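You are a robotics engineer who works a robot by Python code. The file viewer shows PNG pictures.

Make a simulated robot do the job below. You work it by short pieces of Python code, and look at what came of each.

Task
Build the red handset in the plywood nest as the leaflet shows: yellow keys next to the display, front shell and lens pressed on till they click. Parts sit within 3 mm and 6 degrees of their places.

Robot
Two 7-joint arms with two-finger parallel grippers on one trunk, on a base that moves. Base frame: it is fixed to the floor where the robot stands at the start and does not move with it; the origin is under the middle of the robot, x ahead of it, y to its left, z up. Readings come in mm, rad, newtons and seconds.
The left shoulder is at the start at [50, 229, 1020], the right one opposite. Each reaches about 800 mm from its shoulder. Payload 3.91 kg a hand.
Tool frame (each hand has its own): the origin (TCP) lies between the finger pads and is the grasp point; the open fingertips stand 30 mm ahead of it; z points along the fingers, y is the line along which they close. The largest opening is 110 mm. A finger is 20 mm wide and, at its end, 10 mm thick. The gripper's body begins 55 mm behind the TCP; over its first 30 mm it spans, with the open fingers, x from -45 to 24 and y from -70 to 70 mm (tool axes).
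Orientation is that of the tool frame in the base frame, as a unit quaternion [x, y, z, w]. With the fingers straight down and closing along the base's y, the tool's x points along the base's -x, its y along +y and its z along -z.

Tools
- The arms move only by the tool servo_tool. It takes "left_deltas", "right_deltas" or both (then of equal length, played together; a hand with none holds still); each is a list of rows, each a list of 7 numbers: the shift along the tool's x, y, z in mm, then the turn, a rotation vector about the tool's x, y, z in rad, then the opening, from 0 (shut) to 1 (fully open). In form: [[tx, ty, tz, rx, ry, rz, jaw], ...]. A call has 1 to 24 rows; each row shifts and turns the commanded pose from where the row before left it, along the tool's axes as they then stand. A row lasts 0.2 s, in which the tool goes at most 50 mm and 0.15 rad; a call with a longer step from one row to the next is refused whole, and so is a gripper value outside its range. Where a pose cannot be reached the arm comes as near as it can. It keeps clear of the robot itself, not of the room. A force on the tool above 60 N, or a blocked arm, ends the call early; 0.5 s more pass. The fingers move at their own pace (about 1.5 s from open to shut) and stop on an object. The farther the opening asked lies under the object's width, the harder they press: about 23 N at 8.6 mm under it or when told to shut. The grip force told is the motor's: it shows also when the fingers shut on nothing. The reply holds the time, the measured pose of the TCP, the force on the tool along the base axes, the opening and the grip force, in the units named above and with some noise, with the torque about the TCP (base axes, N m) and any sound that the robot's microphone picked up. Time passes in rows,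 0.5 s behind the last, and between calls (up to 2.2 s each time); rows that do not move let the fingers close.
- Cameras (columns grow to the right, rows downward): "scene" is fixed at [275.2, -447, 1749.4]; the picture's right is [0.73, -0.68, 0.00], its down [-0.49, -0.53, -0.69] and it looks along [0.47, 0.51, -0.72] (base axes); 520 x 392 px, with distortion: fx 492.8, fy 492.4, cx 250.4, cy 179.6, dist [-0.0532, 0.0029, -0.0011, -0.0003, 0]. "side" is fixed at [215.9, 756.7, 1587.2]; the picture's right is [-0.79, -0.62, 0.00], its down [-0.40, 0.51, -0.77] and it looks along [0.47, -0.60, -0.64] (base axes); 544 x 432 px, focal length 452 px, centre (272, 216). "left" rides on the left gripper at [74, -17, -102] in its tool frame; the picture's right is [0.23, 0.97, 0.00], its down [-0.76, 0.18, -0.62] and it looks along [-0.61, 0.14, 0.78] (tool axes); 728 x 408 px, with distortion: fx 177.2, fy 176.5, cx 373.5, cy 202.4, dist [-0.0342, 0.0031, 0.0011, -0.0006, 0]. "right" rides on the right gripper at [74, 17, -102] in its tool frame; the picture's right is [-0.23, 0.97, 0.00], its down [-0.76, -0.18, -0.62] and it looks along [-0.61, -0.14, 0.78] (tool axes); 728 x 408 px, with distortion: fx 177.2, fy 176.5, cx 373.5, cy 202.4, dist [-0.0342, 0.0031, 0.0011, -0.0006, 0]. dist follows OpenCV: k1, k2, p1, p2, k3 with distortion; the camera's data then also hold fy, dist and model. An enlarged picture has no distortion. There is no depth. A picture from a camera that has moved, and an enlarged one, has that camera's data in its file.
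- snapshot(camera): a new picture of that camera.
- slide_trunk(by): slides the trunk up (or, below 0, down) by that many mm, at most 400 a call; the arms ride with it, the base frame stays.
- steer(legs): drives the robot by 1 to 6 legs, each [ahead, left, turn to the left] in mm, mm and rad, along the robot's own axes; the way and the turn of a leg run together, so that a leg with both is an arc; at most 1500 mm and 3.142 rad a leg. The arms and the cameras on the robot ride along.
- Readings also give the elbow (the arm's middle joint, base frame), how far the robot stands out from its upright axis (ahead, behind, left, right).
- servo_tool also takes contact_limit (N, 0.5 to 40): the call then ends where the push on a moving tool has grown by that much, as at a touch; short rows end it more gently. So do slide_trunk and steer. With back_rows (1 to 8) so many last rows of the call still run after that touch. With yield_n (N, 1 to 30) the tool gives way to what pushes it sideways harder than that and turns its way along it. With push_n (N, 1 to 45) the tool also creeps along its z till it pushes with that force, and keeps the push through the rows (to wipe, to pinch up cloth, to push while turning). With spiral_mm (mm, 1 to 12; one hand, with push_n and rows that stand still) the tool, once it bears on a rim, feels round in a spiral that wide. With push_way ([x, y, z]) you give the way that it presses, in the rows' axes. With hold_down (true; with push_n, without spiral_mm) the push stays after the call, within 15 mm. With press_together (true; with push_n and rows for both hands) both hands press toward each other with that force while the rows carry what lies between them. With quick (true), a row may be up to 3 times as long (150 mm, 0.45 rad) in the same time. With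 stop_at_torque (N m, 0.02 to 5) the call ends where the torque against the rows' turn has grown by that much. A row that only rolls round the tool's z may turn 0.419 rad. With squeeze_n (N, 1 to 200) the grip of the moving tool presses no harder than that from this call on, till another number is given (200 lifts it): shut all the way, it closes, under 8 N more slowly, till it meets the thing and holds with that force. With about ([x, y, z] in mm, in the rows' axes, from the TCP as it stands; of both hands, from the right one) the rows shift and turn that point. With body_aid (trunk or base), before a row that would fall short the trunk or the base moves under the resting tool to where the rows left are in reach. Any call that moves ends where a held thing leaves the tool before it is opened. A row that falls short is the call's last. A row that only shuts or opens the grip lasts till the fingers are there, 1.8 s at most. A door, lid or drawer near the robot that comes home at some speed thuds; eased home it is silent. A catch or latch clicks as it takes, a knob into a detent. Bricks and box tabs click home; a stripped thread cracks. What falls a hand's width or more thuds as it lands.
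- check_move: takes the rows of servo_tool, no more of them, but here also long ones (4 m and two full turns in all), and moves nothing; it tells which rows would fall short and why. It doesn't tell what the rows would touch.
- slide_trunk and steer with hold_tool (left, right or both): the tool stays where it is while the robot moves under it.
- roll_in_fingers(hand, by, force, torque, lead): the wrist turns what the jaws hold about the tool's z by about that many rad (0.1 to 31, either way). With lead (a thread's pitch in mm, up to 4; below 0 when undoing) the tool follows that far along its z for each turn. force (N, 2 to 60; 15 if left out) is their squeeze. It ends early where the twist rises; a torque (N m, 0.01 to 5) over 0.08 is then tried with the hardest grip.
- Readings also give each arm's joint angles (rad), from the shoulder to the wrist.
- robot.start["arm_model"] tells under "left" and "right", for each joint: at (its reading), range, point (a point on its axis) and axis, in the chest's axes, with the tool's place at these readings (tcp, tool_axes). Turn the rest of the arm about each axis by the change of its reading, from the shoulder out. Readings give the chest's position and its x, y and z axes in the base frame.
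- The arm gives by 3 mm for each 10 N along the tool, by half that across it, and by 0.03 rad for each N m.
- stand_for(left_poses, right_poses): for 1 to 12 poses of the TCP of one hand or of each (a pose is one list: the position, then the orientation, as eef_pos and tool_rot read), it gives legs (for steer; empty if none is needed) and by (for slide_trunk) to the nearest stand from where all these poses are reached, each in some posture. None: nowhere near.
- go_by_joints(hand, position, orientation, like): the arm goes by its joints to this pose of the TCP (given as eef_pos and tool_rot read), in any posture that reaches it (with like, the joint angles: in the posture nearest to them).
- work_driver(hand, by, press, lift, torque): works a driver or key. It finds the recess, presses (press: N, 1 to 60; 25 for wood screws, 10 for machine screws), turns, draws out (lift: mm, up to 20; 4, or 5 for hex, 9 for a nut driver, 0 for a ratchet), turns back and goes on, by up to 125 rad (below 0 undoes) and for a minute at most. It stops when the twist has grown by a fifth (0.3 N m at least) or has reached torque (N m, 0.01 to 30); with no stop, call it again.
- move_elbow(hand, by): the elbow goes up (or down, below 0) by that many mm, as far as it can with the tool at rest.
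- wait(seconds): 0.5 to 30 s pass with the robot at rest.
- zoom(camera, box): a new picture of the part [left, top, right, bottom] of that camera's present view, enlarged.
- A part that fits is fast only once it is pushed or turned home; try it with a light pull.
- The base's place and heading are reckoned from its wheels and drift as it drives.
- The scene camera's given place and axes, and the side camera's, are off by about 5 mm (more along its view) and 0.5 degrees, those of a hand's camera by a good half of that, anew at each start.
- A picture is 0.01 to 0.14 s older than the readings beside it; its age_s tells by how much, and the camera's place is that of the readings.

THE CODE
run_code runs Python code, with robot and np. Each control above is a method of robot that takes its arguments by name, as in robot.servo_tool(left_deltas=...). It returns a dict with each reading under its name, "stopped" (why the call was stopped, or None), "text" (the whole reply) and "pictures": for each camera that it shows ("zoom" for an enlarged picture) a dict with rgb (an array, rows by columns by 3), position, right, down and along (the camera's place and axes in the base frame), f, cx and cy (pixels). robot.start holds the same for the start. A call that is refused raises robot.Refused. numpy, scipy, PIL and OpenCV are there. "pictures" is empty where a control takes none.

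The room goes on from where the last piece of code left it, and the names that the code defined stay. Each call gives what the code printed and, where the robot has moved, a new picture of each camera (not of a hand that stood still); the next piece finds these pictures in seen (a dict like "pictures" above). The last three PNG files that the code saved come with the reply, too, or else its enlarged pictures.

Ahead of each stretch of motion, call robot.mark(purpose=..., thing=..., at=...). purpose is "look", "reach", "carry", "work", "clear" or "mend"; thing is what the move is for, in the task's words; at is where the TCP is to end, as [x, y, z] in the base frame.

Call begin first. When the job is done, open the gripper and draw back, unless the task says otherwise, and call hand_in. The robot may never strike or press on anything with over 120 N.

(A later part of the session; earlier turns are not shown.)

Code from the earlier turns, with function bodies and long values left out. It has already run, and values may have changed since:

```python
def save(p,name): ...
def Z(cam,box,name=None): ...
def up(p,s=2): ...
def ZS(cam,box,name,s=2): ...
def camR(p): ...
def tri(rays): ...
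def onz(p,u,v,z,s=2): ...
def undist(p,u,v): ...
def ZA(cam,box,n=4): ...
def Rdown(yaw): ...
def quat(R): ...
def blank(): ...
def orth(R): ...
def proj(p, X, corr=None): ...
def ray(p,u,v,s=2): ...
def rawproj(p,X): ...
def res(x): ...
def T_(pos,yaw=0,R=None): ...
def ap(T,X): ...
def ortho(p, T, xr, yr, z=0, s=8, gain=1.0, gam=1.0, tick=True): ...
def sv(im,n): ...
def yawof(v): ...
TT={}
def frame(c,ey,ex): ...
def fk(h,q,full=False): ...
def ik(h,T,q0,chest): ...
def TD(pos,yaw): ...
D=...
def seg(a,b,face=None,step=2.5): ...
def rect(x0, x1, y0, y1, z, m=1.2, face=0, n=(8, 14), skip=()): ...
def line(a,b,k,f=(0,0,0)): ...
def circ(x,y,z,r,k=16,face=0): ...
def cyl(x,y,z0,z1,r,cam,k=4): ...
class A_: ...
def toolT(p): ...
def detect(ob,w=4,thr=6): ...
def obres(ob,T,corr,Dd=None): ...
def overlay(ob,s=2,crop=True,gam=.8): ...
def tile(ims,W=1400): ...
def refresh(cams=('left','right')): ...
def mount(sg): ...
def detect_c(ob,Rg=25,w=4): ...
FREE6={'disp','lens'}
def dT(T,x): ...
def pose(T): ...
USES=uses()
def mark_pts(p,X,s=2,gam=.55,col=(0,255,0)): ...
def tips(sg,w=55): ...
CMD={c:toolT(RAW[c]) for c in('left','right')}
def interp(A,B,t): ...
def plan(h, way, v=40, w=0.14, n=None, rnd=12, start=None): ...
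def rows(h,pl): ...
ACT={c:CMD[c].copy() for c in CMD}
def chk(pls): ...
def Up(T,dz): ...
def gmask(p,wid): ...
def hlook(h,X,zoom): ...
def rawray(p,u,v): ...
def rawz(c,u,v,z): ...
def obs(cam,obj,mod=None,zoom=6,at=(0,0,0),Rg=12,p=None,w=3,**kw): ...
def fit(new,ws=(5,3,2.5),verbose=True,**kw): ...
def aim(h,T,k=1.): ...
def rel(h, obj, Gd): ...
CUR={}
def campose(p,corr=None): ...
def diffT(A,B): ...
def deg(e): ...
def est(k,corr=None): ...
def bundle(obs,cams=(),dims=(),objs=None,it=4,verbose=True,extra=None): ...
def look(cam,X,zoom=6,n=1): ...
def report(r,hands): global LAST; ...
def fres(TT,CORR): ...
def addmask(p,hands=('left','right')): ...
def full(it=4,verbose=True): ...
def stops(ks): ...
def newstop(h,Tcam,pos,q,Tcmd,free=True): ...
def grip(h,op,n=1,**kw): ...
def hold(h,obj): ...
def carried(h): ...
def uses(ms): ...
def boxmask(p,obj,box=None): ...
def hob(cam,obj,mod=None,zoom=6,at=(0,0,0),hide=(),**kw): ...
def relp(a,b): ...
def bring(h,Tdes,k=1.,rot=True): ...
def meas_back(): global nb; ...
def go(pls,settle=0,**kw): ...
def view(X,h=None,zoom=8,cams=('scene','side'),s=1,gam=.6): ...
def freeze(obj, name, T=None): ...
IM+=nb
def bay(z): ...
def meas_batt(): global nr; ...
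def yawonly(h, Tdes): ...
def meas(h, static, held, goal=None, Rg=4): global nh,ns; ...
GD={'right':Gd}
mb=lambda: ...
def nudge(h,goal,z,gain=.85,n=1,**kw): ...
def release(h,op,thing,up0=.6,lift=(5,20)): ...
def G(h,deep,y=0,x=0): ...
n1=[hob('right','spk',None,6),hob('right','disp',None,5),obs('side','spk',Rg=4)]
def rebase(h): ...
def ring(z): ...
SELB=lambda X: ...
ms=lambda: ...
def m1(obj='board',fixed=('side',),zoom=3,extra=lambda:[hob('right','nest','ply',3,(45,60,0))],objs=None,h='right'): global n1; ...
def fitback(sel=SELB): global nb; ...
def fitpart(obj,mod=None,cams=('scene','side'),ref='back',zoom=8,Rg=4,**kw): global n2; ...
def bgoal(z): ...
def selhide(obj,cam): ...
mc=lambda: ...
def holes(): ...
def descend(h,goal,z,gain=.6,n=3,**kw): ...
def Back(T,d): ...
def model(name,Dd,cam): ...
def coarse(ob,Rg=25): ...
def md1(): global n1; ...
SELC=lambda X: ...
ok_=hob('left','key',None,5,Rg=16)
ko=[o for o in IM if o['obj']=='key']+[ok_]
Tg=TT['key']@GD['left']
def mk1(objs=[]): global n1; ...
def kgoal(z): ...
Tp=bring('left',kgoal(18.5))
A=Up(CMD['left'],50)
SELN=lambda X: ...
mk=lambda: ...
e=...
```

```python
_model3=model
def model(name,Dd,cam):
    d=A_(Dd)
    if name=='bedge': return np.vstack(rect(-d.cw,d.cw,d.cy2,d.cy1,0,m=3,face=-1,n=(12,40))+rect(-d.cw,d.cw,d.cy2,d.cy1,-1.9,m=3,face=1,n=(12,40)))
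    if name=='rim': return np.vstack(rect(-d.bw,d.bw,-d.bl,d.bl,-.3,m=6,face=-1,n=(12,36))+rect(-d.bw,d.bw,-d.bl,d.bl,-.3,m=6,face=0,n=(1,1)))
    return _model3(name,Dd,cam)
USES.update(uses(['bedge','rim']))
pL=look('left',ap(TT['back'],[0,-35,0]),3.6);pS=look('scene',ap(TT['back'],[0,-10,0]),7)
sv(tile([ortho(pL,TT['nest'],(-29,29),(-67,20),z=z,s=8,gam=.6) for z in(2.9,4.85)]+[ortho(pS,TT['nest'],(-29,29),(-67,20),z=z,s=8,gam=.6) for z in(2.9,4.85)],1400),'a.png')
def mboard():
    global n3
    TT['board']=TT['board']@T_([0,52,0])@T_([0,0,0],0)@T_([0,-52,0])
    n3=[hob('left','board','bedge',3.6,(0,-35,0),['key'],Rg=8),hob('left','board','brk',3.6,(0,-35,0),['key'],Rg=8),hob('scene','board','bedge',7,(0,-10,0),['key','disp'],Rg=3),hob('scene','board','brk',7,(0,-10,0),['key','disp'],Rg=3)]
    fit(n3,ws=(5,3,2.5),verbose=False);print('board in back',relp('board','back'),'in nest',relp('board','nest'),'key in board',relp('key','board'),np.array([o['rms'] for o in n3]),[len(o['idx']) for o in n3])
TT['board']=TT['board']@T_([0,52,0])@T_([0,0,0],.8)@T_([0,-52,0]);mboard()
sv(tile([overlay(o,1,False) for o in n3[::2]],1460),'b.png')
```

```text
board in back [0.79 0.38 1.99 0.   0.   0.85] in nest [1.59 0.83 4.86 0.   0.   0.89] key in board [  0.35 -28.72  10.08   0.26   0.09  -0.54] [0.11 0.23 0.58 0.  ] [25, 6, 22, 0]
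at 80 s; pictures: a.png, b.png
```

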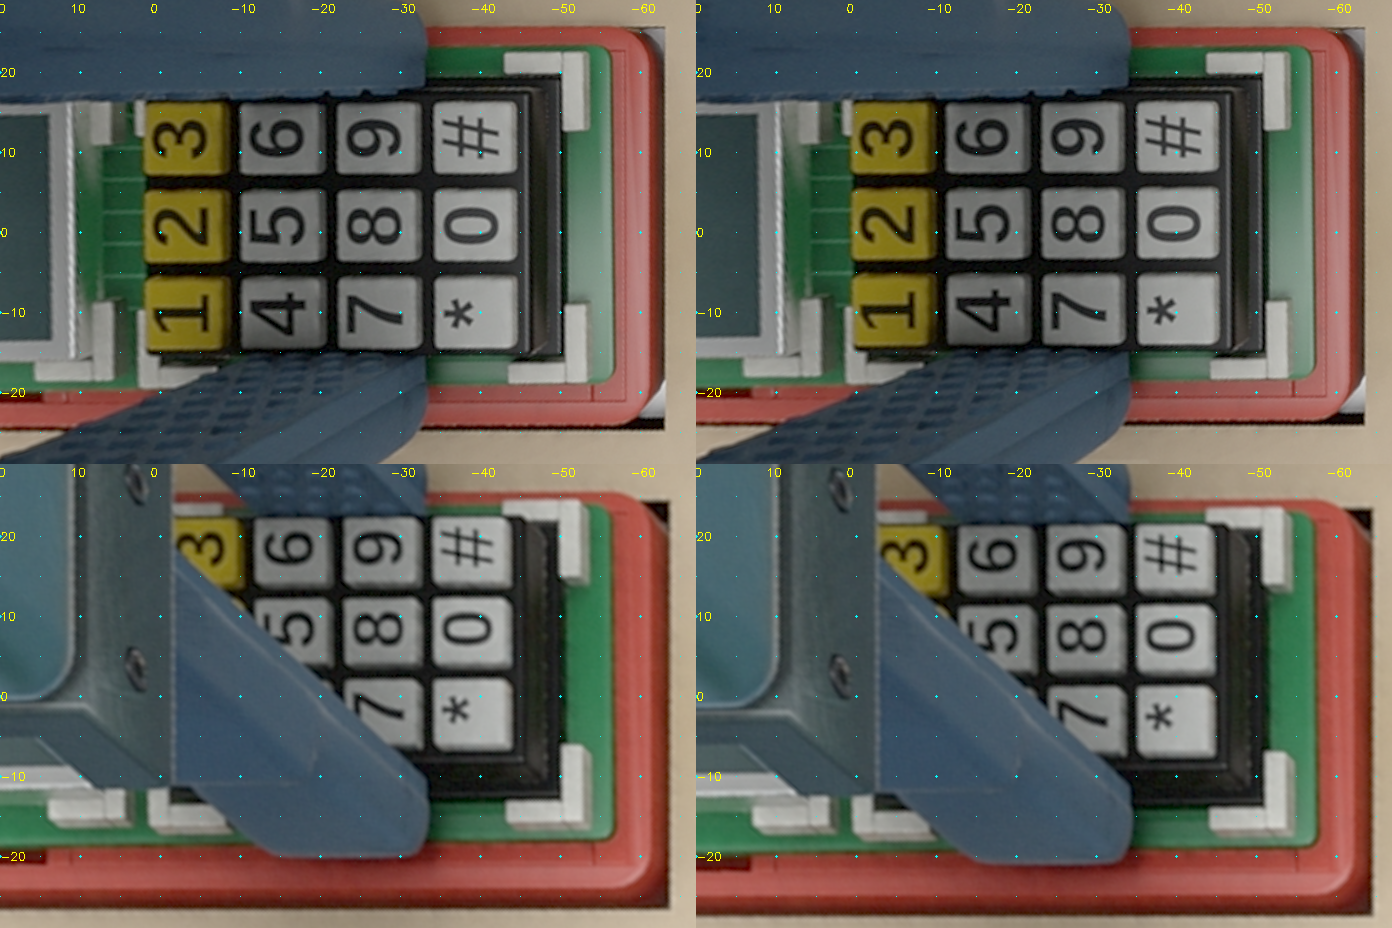

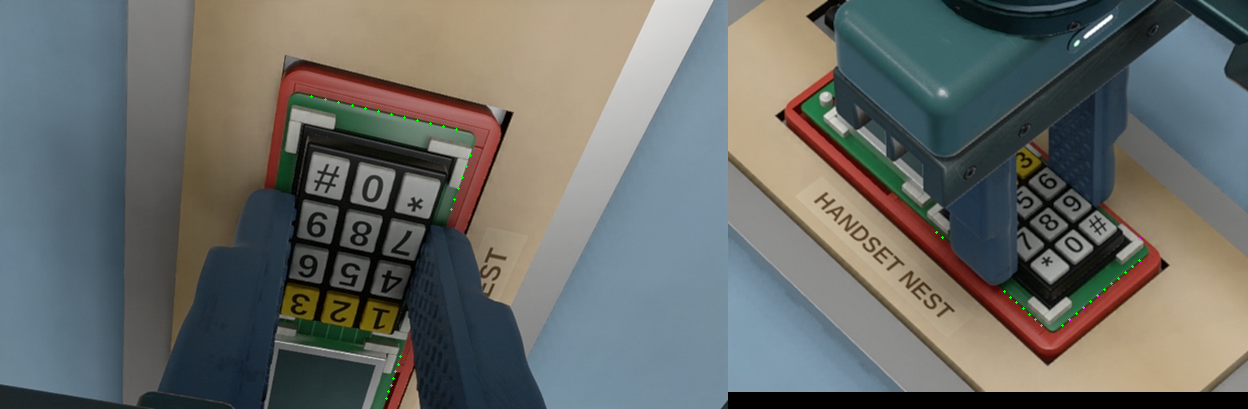

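```python
A=CMD['left'].copy();A[0,3]-=1.5;A[1,3]+=.2
robot.mark(purpose='mend',thing='keypad and circuit board',at=(ACT['left'][:3,3]+[-1.5,.2,0]).tolist())
r=go({'left':plan('left',[(A,None)],n=2)},settle=1);e=mk()
TT['board']=TT['board']@T_([0,52,0])@T_([0,0,0],-.5)@T_([0,-52,0]);mboard()
pL=look('left',ap(TT['back'],[0,-35,0]),3.6);pS=look('scene',ap(TT['back'],[0,-10,0]),7)
sv(tile([ortho(p,TT['nest'],(-29,29),(-67,20),z=4.85,s=8,gam=.6) for p in(pL,pS)],1400),'a.png')
```

```text
L49 at [677.84  -3.36 902.79] cam-cmd [ 1.28 -0.24  1.57 -0.2   0.21  0.03] read-cmd [ 1.57 -0.    1.8  -0.13  0.1   0.02] 
   F [0.9, 0.0, 3.3] M [0.09, 0.03, -0.02] grip 29.9 22.6
  off [[2.0, 4.0], [3.0, 3.0], [0.0, 0.0], [2.0, -4.0], [0.0, -1.0]] rms [0.14 0.04 0.03 0.21 0.08] n [59, 25, 51, 24, 33]
  est-cmd [ 1.52 -0.84  1.83 -0.15  0.13  0.05] in hand [-0.17  1.48  0.31 -0.28 -0.14 -0.18]
  against goal [-0.83 -0.81 10.45  0.34  0.24 -0.62]
board in back [-0.4   0.48  2.15  0.    0.    0.83] in nest [0.39 0.92 5.02 0.   0.   0.87] key in board [  0.37 -28.83  10.3    0.34   0.24  -0.6 ] [0.16 0.31 0.52 0.  ] [26, 6, 21, 0]
at 81 s; pictures: scene, side, a.png
```

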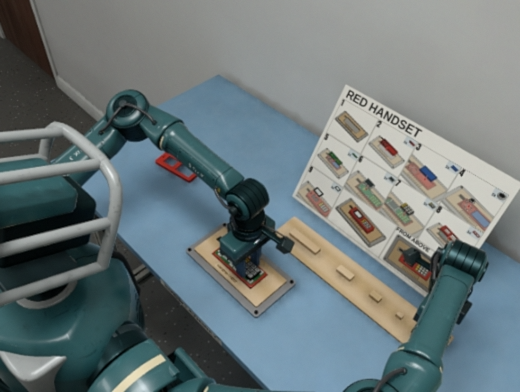

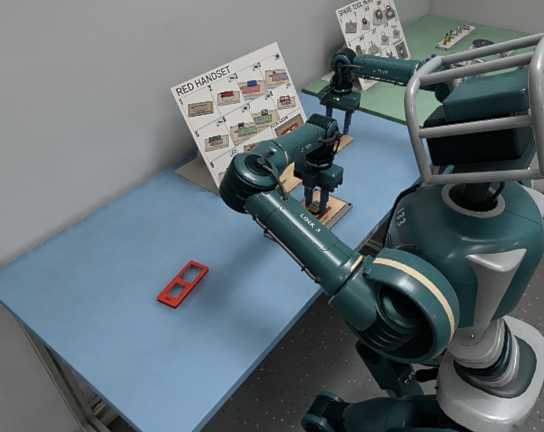

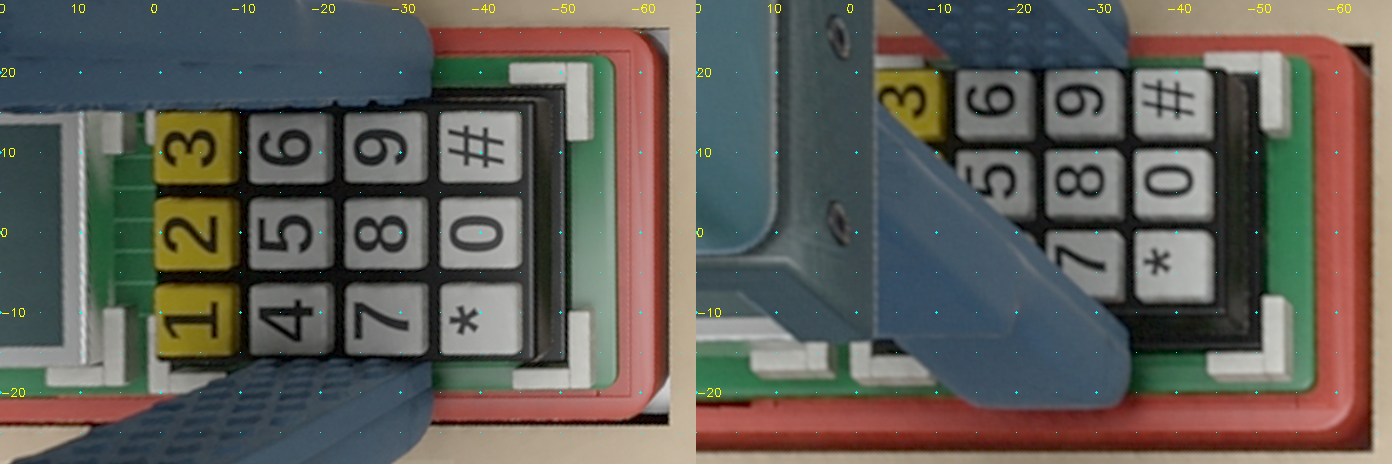

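```python
r=release('left',38,'keypad',1.0,(6,22))
GD['left']=G('left',6.5,0);Tg=TT['front']@GD['left'];rebase('left');Tc=aim('left',Tg)
robot.mark(purpose='reach',thing='front shell',at=Tg[:3,3].tolist())
r=go({'left':plan('left',[(Up(interp(CMD['left'],Tc,.12),20),50),(Up(Tc,42),66),(Up(Tc,22),66)],v=38)},settle=1)
def survey():
    global n4
    n4=[obs(c,'board',m,zoom=7,Rg=3,sel=s_) for c in('scene','side') for m,s_ in[('bedge',None),('brk',None)]]
    fit(n4,ws=(3,2.5),verbose=False)
    n5=[obs(c,'back','rim',zoom=7,Rg=2) for c in('scene','side')]+[obs(c,'back','backin',zoom=7,Rg=2,sel=lambda X:X[:,2]>2.5) for c in('scene','side')]
    z=TT['back'][2,3];fit(n5,ws=(2.5,2),verbose=False,extra=[lambda TT,C:np.array([(TT['back'][2,3]-z)/.02])])
    print('back in nest',relp('back','nest'),'board in nest',relp('board','nest'),'board in back',relp('board','back'),np.array([o['rms'] for o in n4+n5]))
    fitpart('key',ref='nest');fitpart('disp','screen',ref='nest');print(relp('key','board'),relp('disp','board'))
survey()
sv(tile([ortho(n4[i]['p'],TT['nest'],(-30,30),(-68,68),z=2.9,s=9,gam=.7) for i in(0,2)],1400),'a.png')
```

```text
L50 at [677.04  -3.11 926.26] cam-cmd [-0.41 -0.67  2.22 -0.44  0.09  0.03] read-cmd [ 0.07  1.4   2.1  -0.29  0.1   0.02] 
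   F [-0.2, 0.2, 0.0] M [-0.01, 0.01, -0.01] grip 38.0 0.1
L51 at [767.56 363.55 901.51] cam-cmd [-1.05 -0.09 -5.16 -0.67  0.26 -0.36] read-cmd [-0.43  0.83 -3.98 -0.63  0.32 -0.34] 
   F [-0.1, 1.0, 0.3] M [0.01, -0.01, 0.02] grip 65.5 0.1
back in nest [0.67 0.44 2.88 0.   0.   0.13] board in nest [0.26 0.56 4.93 0.   0.   0.7 ] board in back [-0.41  0.12  2.05  0.    0.    0.58] [0.25 0.12 0.18 0.11 0.06 0.07 0.07 0.17]
key in nest [  0.96 -27.57  15.08  -0.07  -0.09   0.15] [0.04 0.06]
disp in nest [ 0.03 25.42  9.85  0.04 -0.    0.58] [0.01 0.02]
[  0.35 -28.14  10.15  -0.07  -0.09  -0.56] [ 0.08 24.86  4.93  0.04 -0.   -0.12]
at 85 s; pictures: scene, left, side, a.png
```

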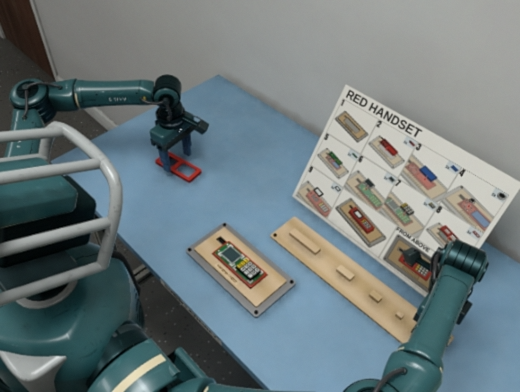

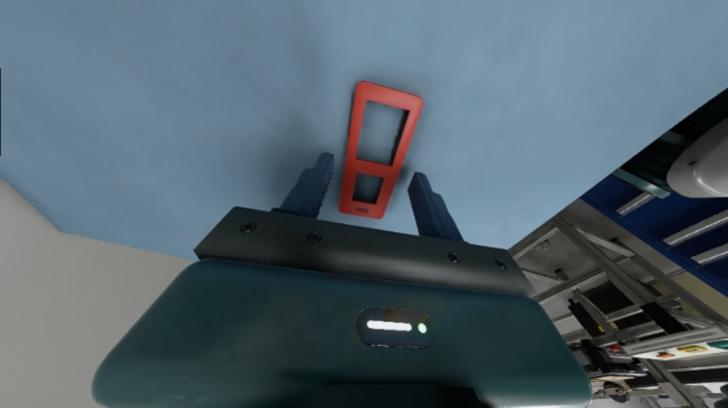

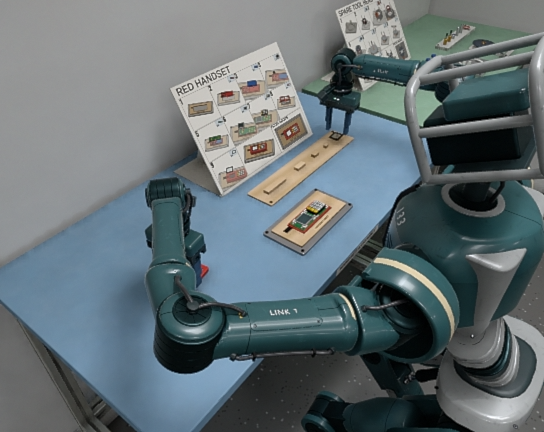

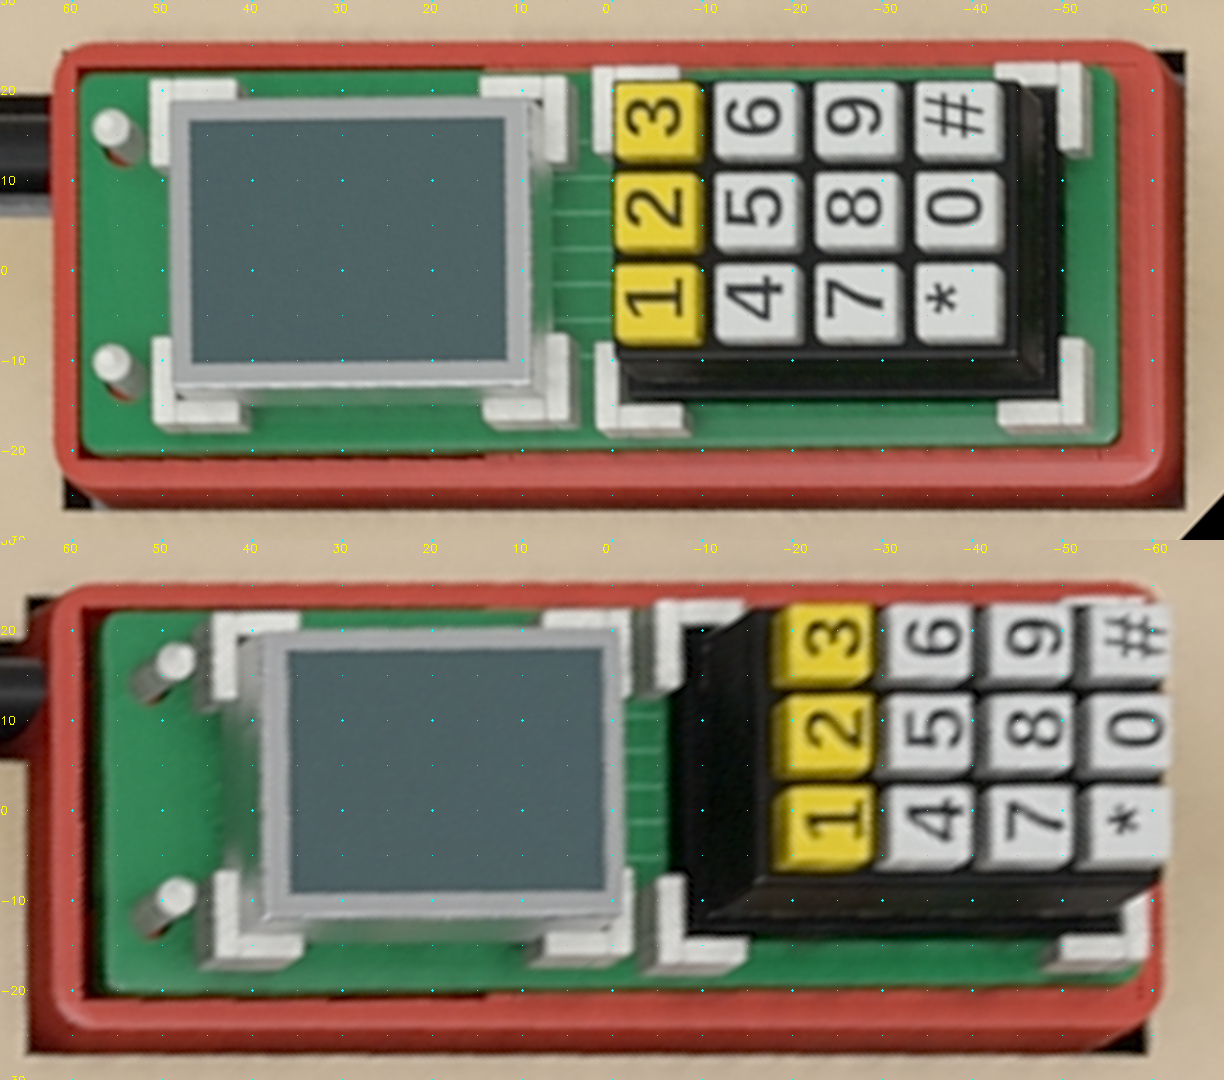

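```python
mf1=lambda:m1('front',fixed=('scene',),zoom=2.6,extra=lambda:[],h='left')
e=mf1();freeze('front','front0')
if np.linalg.norm(TT['front'][:2,3]-[767.9,363.4])<1.5:
    r=go({'left':plan('left',[(aim('left',TT['front']@GD['left']),None)],n=3)},settle=1);e=mf1()
    if abs(e[2])<1.8 and max(abs(e[:2]))<3:
        r=grip('left',0);e=mf1()
sv(tile([overlay(o,1,False) for o in n1],1460),'a.png')
```

```text
[[0.0, 2.0], [0.0, 0.0]] [0.14 0.04] [768.   363.44 859.25   0.     0.    10.47] 
   hand against grasp [-0.24 -0.33 17.4  -0.24  0.24 -0.31]
L52 at [768.34 364.16 885.01] cam-cmd [-0.38  0.72 -3.46 -0.54  0.1  -0.04] read-cmd [ 1.29  0.96 -3.88 -0.47  0.14 -0.08] 
   F [0.5, -0.1, 0.9] M [-0.03, 0.0, -0.01] grip 65.5 0.1
   [[-1.0, 2.0], [0.0, 0.0]] [0.1  0.05] [768.18 363.72 858.94   0.     0.    10.47] 
   hand against grasp [ 0.45 -0.38  1.19  0.12 -0.19  0.28]
L53 at [768.33 364.16 885.02] cam-cmd [-0.4   0.74 -3.44 -0.53  0.11 -0.04] read-cmd [ 1.29  0.96 -3.88 -0.47  0.14 -0.08] 
   F [-0.1, 0.5, 0.6] M [0.06, 0.01, 0.01] grip 49.5 22.8
  >> None ['left_mean force: [0.08, -0.04, -0.26]', 'right_mean force: [0.21, 0.05, 0.14]']
   [[-2.0, 2.0], [1.0, -1.0]] [0.08 0.05] [768.88 363.94 858.92   0.     0.    10.68] 
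   hand against grasp [-0.22 -0.47  1.26  0.12 -0.19  0.06]
at 87 s; pictures: scene, left, side, a.png
```

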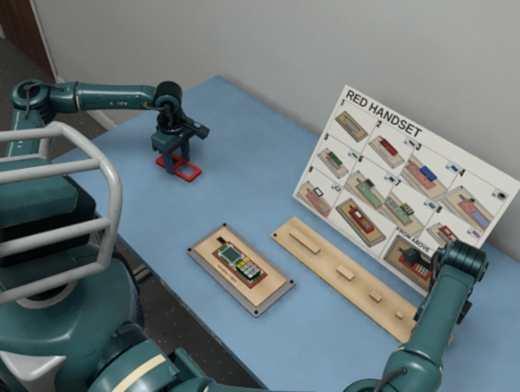

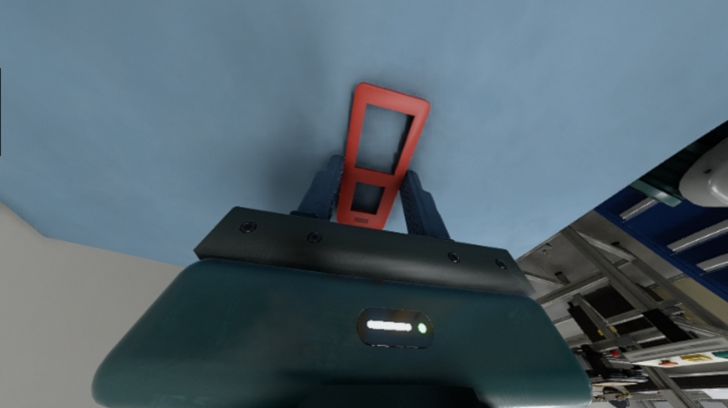

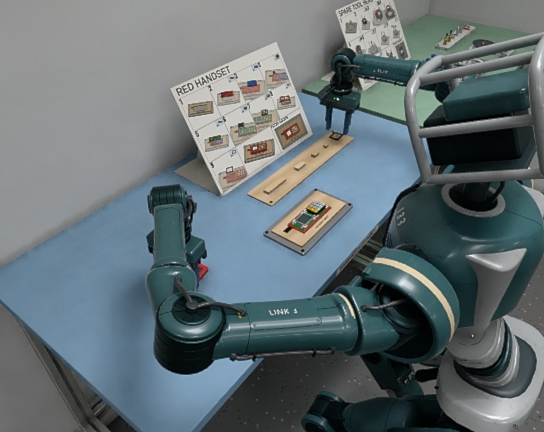

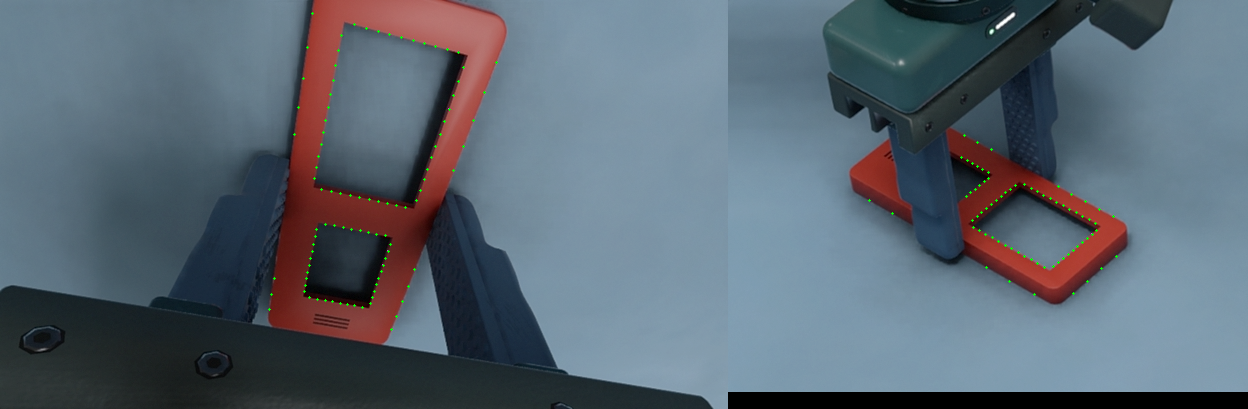

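```python
hold('left','front');FREE6.add('front');rebase('left')
def fgoal(z): return TT['back']@T_([-.15,0,z],.2)
Tp=bring('left',fgoal(22))
robot.mark(purpose='carry',thing='front shell',at=Up(Tp,-11.7)[:3,3].tolist())
A=Up(CMD['left'],50);A[:2,3]+=[-4,-15]
r=go({'left':plan('left',[(A,None),(Up(Tp,32),None),(Tp,None)],v=34)},settle=1)
mf=lambda:meas('left',[lambda:hob('left','nest','ply',2.2,(0,-55,0),['front']),lambda:hob('left','nest','ply',4,(-52,-107,0),['front'],Rg=16)],[lambda:hob('left','front',None,2.5,(0,-8,0),Rg=5),lambda:obs('side','front',zoom=7,Rg=3,sel=lambda X:X[:,1]<8),lambda:obs('scene','front',zoom=7,Rg=3)],fgoal(0))
e=mf();sv(tile([overlay(o,1,False) for o in[ns[0]]+nh],1460),'a.png')
```

```text
L54 at [677.19  25.3  918.54] cam-cmd [-1.    3.49  4.24 -0.36  0.17 -0.05] read-cmd [ 0.42  2.3   5.36 -0.37  0.23 -0.05] 
   F [0.8, 0.6, 0.8] M [-0.01, 0.03, -0.01] grip 49.5 23.1
  off [[-2.0, 9.0], [-3.0, 16.0], [0.0, 0.0], [1.0, 1.0], [-1.0, 0.0]] rms [0.09 0.06 0.07 0.08 0.12] n [69, 31, 98, 31, 60]
  est-cmd [ 0.17  0.86  4.22 -0.35  0.17  0.02] in hand [-0.27 -0.52  1.39  0.07 -0.55  0.05]
  against goal [ 0.06  0.99 26.1   0.19  0.4   0.08]
at 90 s; pictures: scene, left, side, a.png
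```

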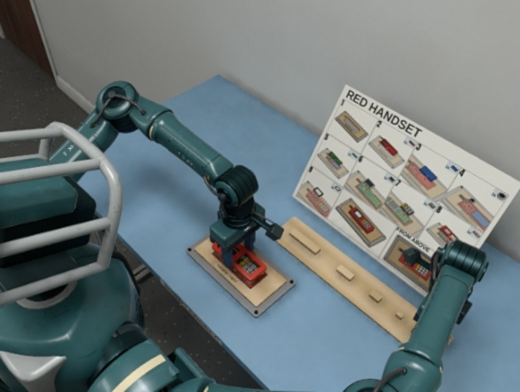

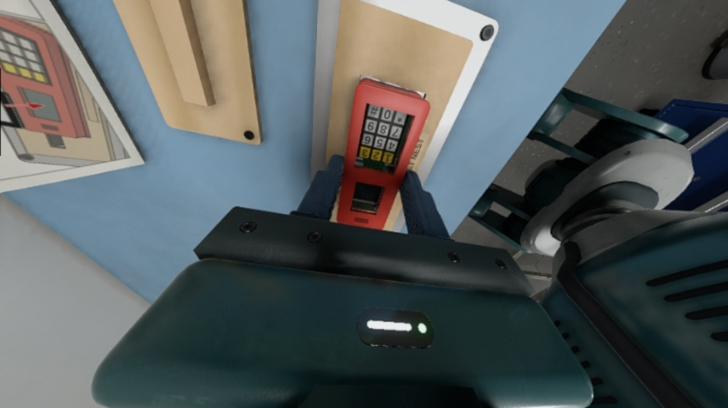

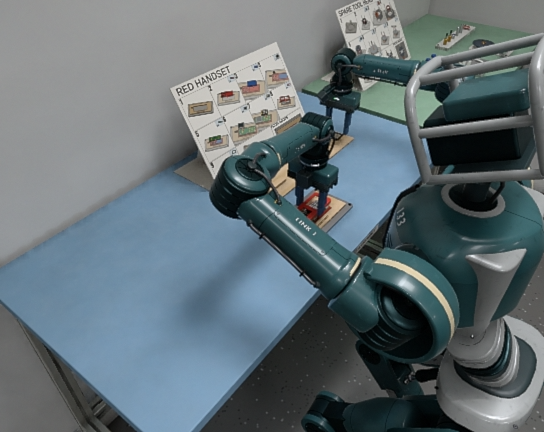

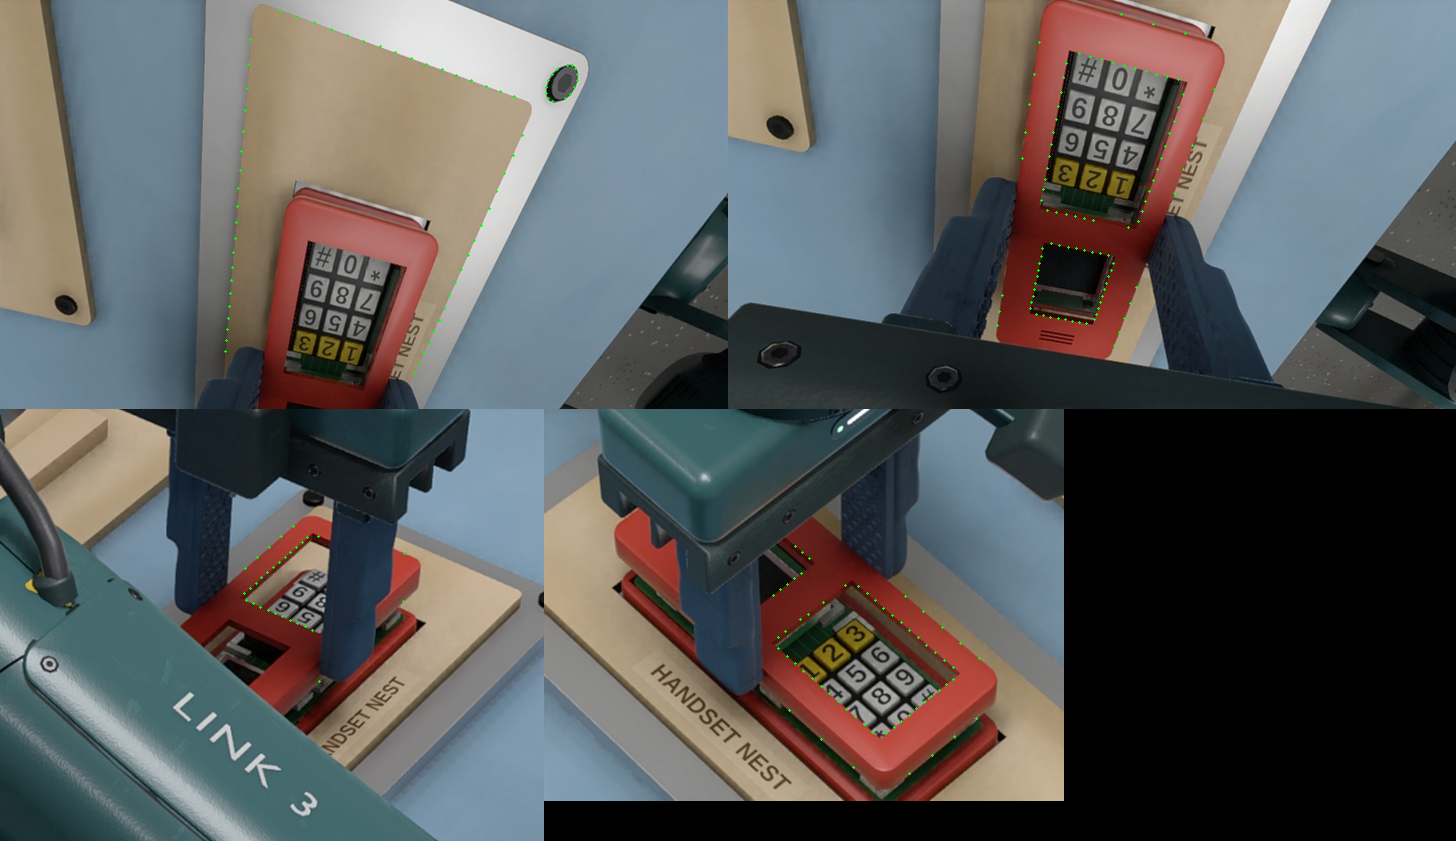

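```python
r=descend('left',fgoal(0),16.3,.7,4,contact_limit=3,settle=1);e=mf()
if max(abs(e[:2]))<.9 and not r['stopped']:
    r=descend('left',fgoal(0),13.0,.7,2,contact_limit=3,settle=1);e=mf()
sv(tile([overlay(o,1,False) for o in nh],1800),'a.png')
```

```text
L55 at [677.65  22.58 907.35] cam-cmd [-0.17  1.89  3.86 -0.35  0.19  0.05] read-cmd [ 0.95  1.59  2.96 -0.37  0.23  0.  ] 
   F [-0.8, 0.3, 0.4] M [0.05, 0.02, 0.02] grip 49.5 23.3
  off [[2.0, 2.0], [4.0, 3.0], [0.0, 0.0], [1.0, 0.0], [0.0, -1.0]] rms [0.08 0.08 0.11 0.1  0.09] n [65, 31, 101, 31, 64]
  est-cmd [ 0.83  0.64  3.4  -0.32  0.09  0.09] in hand [-0.17 -0.62  1.48  0.05 -0.42  0.06]
  against goal [ 0.66  0.19 15.38  0.24  0.2   0.08]
L56 at [677.25  21.6  903.68] cam-cmd [-0.07 -0.22  1.91 -0.33  0.3   0.08] read-cmd [ 1.11  0.33  2.34 -0.29  0.31  0.06] 
   F [-0.2, 0.9, 0.5] M [0.02, 0.01, -0.03] grip 49.5 23.1
  off [[2.0, 3.0], [3.0, 5.0], [0.0, 0.0], [0.0, 0.0], [0.0, -1.0]] rms [0.08 0.06 0.1  0.08 0.08] n [65, 29, 101, 32, 63]
  est-cmd [ 1.5  -0.19  3.05 -0.28  0.25  0.1 ] in hand [-0.27 -0.57  1.4   0.1  -0.54  0.04]
  against goal [ 0.82 -0.83 12.74  0.23  0.48  0.06]
at 93 s; pictures: scene, left, side, a.png
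```

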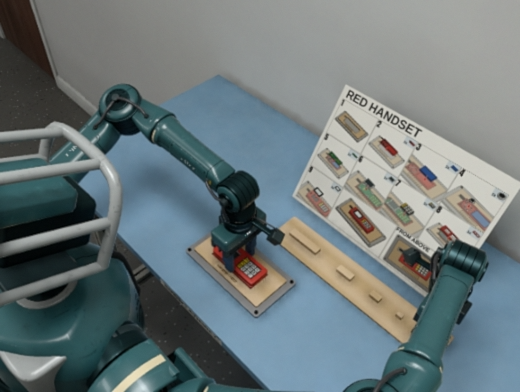

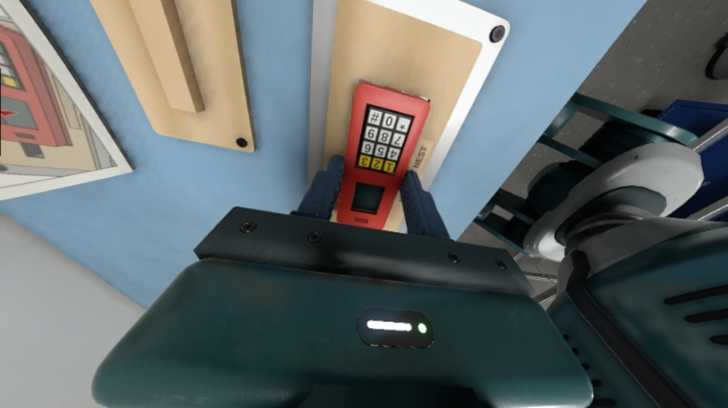

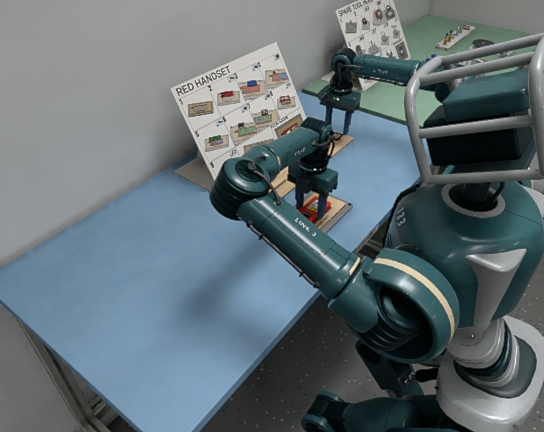

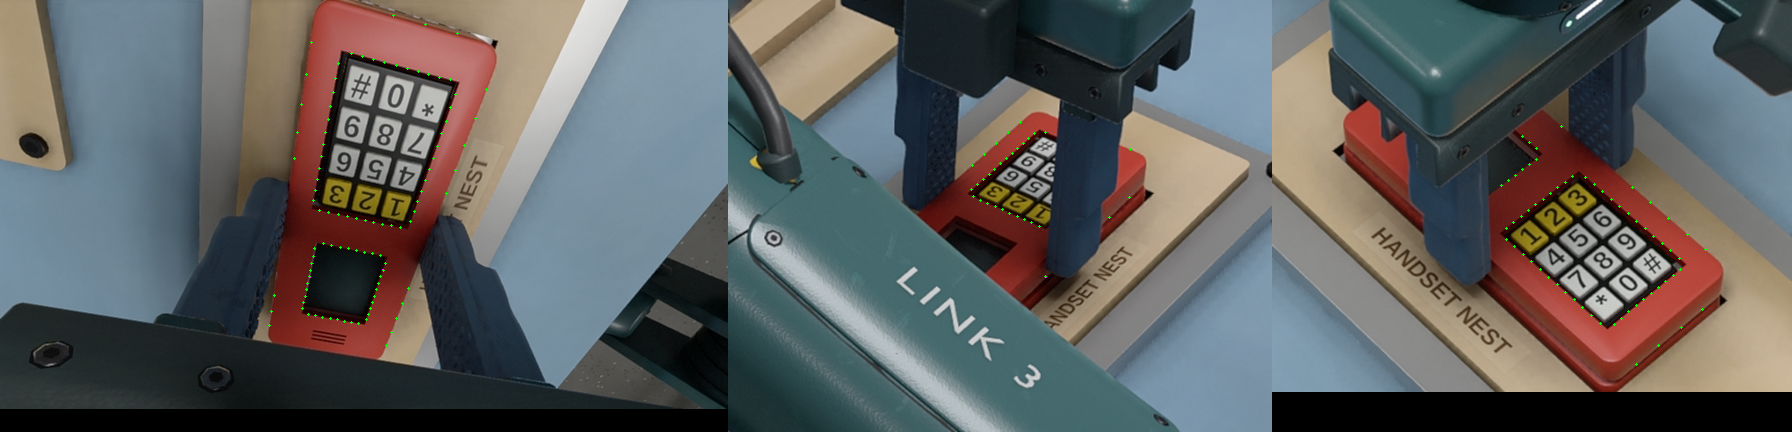

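```python
r=nudge('left',fgoal(0),12.5,.75,settle=1);e=mf()
if max(abs(e[:2]))<.6:
    r=descend('left',fgoal(0),9.3,.4,3,contact_limit=4);e=mf()
sv(tile([overlay(o,1,False) for o in nh],1800),'a.png')
```

```text
L57 at [676.91  22.57 904.79] cam-cmd [ 0.33  0.93  3.46 -0.39  0.29  0.25] read-cmd [ 1.84  0.62  3.48 -0.45  0.15  0.11] 
   F [-0.3, 0.5, -0.6] M [0.0, -0.02, 0.01] grip 49.5 23.6
  off [[3.0, 2.0], [4.0, 5.0], [0.0, 0.0], [1.0, -1.0], [0.0, 0.0]] rms [0.1  0.06 0.1  0.06 0.08] n [64, 30, 101, 31, 64]
  est-cmd [ 1.33 -0.07  3.19 -0.31  0.12  0.19] in hand [-0.13 -0.48  1.24  0.15 -0.23  0.05]
  against goal [ 0.11 -0.22 12.79  0.14  0.04  0.09]
L58 at [676.89  23.17 903.4 ] cam-cmd [ 0.61  1.99  5.47 -0.49  0.11  0.19] read-cmd [ 1.68  1.64  5.67 -0.45  0.15  0.14] 
   F [0.2, 1.1, 1.1] M [-0.04, -0.01, 0.05] grip 49.5 23.0
  >> stopped in row 3 (left hand): the force on the tool changed by as much as was asked; the commanded pose now lies on the row's line, as far along as the tool got ['heard: snap', "stopped in row 3 (left hand): the force on the tool changed by as much as was asked; the commanded pose now lies on the row's line, as far along as the tool got"]
  off [[1.0, 4.0], [2.0, 7.0], [0.0, 0.0], [1.0, 0.0], [-1.0, 0.0]] rms [0.09 0.08 0.08 0.05 0.06] n [63, 30, 101, 31, 64]
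  est-cmd [ 1.01  0.13  4.99 -0.39  0.03  0.22] in hand [-0.25 -0.55  1.41  0.09 -0.51  0.05]
  against goal [-0.23  0.14 10.93  0.13  0.23  0.09]
at 95 s; pictures: scene, side, a.png
```

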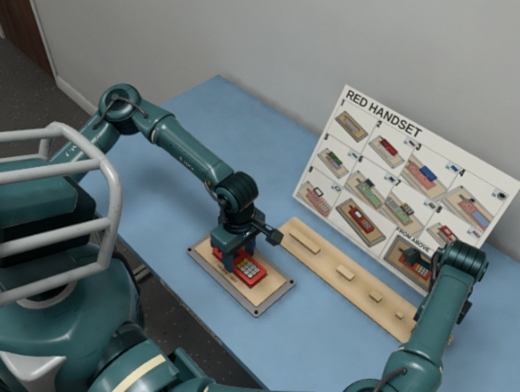

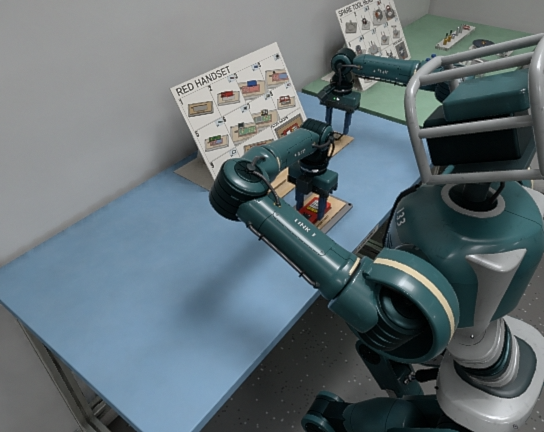

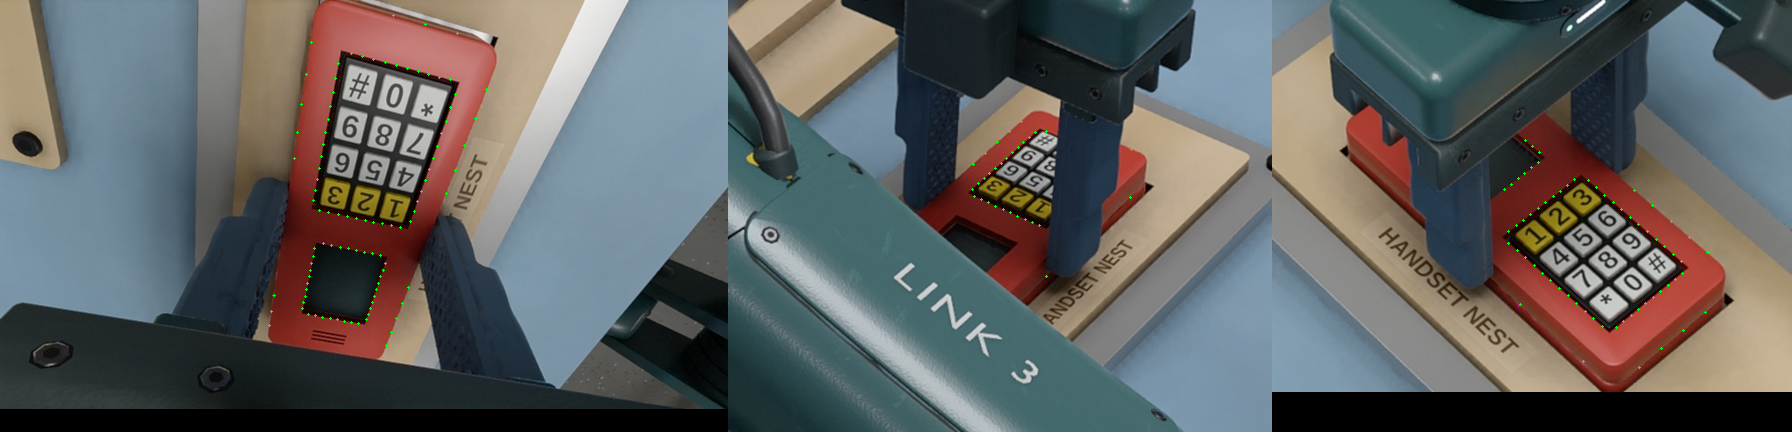

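```python
rebase('left');robot.mark(purpose='work',thing='front shell',at=Up(ACT['left'],-.5)[:3,3].tolist())
r=go({'left':[(CMD['left'],0)]*6},push_n=15);e=mf()
sv(tile([up(look(c,ap(TT['back'],X_),14),2) for c,X_ in[('scene',[-15,-45,0])]],1800)*1.4,'a.png')
```

```text
L59 at [677.38  23.12 903.21] cam-cmd [-0.45  1.58  0.29 -0.53  0.    0.23] read-cmd [ 0.68  1.31  0.48 -0.53  0.07  0.22] 
   F [-0.4, 1.9, 11.8] M [0.08, 0.04, -0.01] grip 49.5 22.8
  >> None ['left_mean force: [-0.43, 1.45, 13.84]', 'right_mean force: [0.12, -0.11, -0.07]']
  off [[0.0, 4.0], [-1.0, 7.0], [0.0, 0.0], [0.0, 0.0], [0.0, 0.0]] rms [0.1  0.09 0.07 0.04 0.04] n [63, 29, 101, 30, 64]
  est-cmd [ 0.01 -0.23 -0.21 -0.45 -0.06  0.26] in hand [-0.24 -0.55  1.42  0.09 -0.52  0.05]
  against goal [-0.19 -0.12 10.72  0.08  0.14  0.13]
at 96 s; pictures: scene, side, a.png
```

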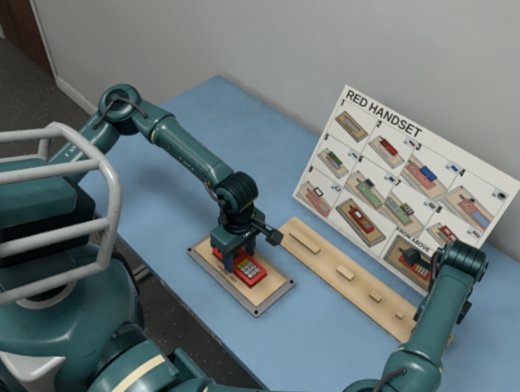

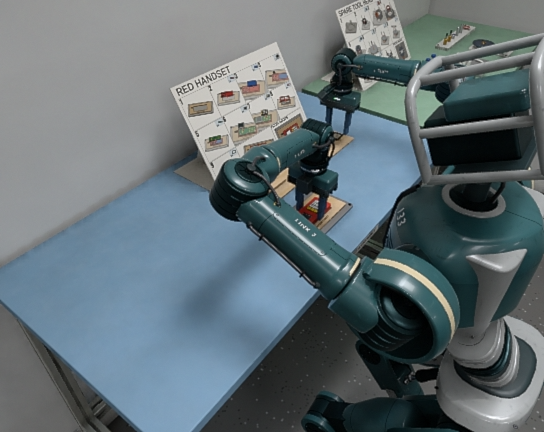

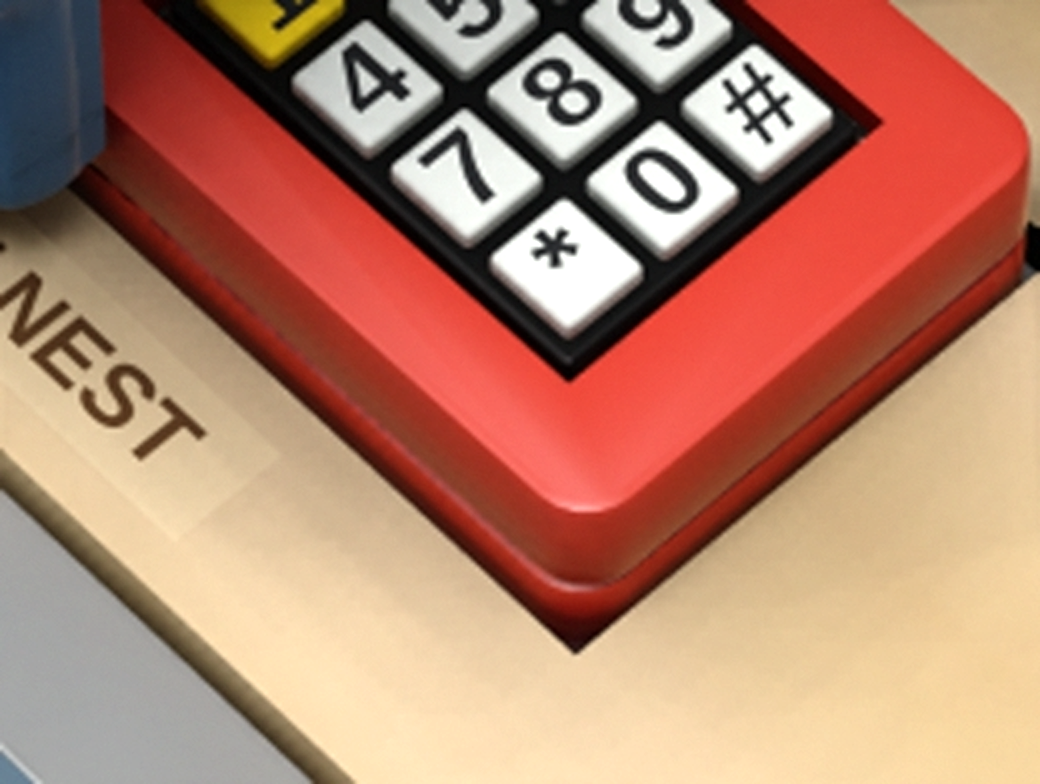

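```python
rebase('left');robot.mark(purpose='work',thing='front shell',at=Up(ACT['left'],2.5)[:3,3].tolist())
r=go({'left':plan('left',[(Up(CMD['left'],4.2),None)],n=3)},settle=3,contact_limit=25);e=mf()
sv(tile([up(look(c,ap(TT['back'],X_),14),1) for c,X_ in[('scene',[-15,-45,0]),('side',[-15,-35,0])]],1800)*1.4,'a.png')
```

```text
L60 at [677.34  22.97 903.34] cam-cmd [-0.54  1.78 -3.53 -0.55 -0.    0.22] read-cmd [ 0.56  1.44 -3.41 -0.53  0.07  0.22] 
   F [1.1, -0.8, 3.8] M [0.0, -0.04, 0.02] grip 49.5 23.1
  >> None ['left_mean force: [0.71, -0.91, 4.3]', 'right_mean force: [-0.08, 0.11, -0.18]']
  off [[0.0, 3.0], [-1.0, 6.0], [0.0, 0.0], [0.0, 0.0], [0.0, 0.0]] rms [0.1  0.08 0.08 0.04 0.05] n [63, 29, 101, 31, 64]
  est-cmd [-0.13 -0.04 -4.09 -0.45 -0.06  0.24] in hand [-0.27 -0.56  1.38  0.11 -0.55  0.03]
  against goal [-0.31 -0.16 10.86  0.05  0.17  0.13]
at 98 s; pictures: scene, side, a.png
```

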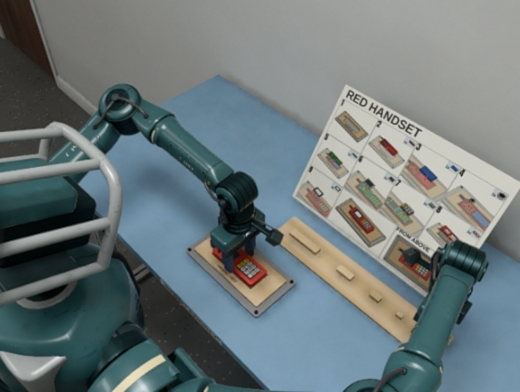

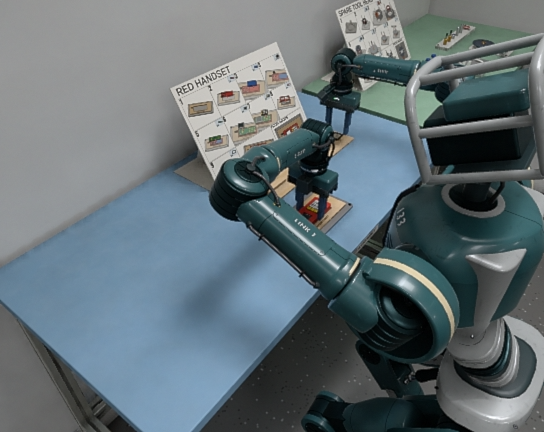

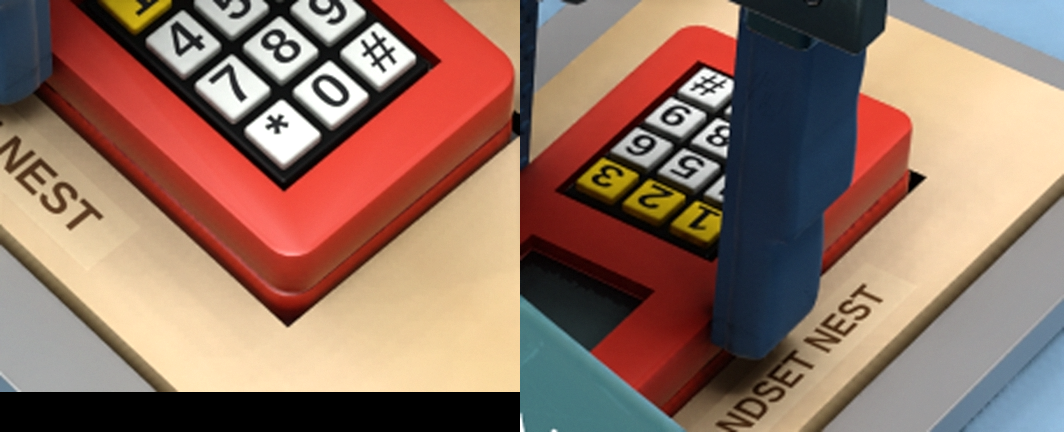

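```python
r=go({'left':plan('left',[(Up(CMD['left'],4.5),None)],n=3)},settle=3,contact_limit=12);e=mf()
sv(tile([up(look(c,ap(TT['back'],X_),14),1) for c,X_ in[('scene',[-15,-45,0]),('side',[-15,-35,0])]],1800)*1.4,'a.png')
```

```text
L61 at [676.91  22.83 904.54] cam-cmd [-1.07  0.95 -7.03 -0.45  0.24  0.22] read-cmd [-0.64  1.74 -6.51 -0.29  0.15  0.14] 
   F [0.6, -0.4, -0.8] M [0.02, -0.02, -0.03] grip 49.5 22.9
  >> None ['left_mean force: [0.2, -0.2, -1.3]', 'right_mean force: [0.06, -0.11, 0.0]']
  off [[0.0, 4.0], [0.0, 8.0], [0.0, 0.0], [0.0, 0.0], [0.0, 0.0]] rms [0.09 0.07 0.08 0.03 0.05] n [64, 29, 101, 31, 65]
  est-cmd [ 0.01 -0.2  -6.74 -0.3   0.1   0.22] in hand [-0.24 -0.55  1.39  0.08 -0.49  0.05]
  against goal [-0.24 -0.26 12.71  0.22  0.28  0.09]
at 99 s; pictures: scene, side, a.png
```

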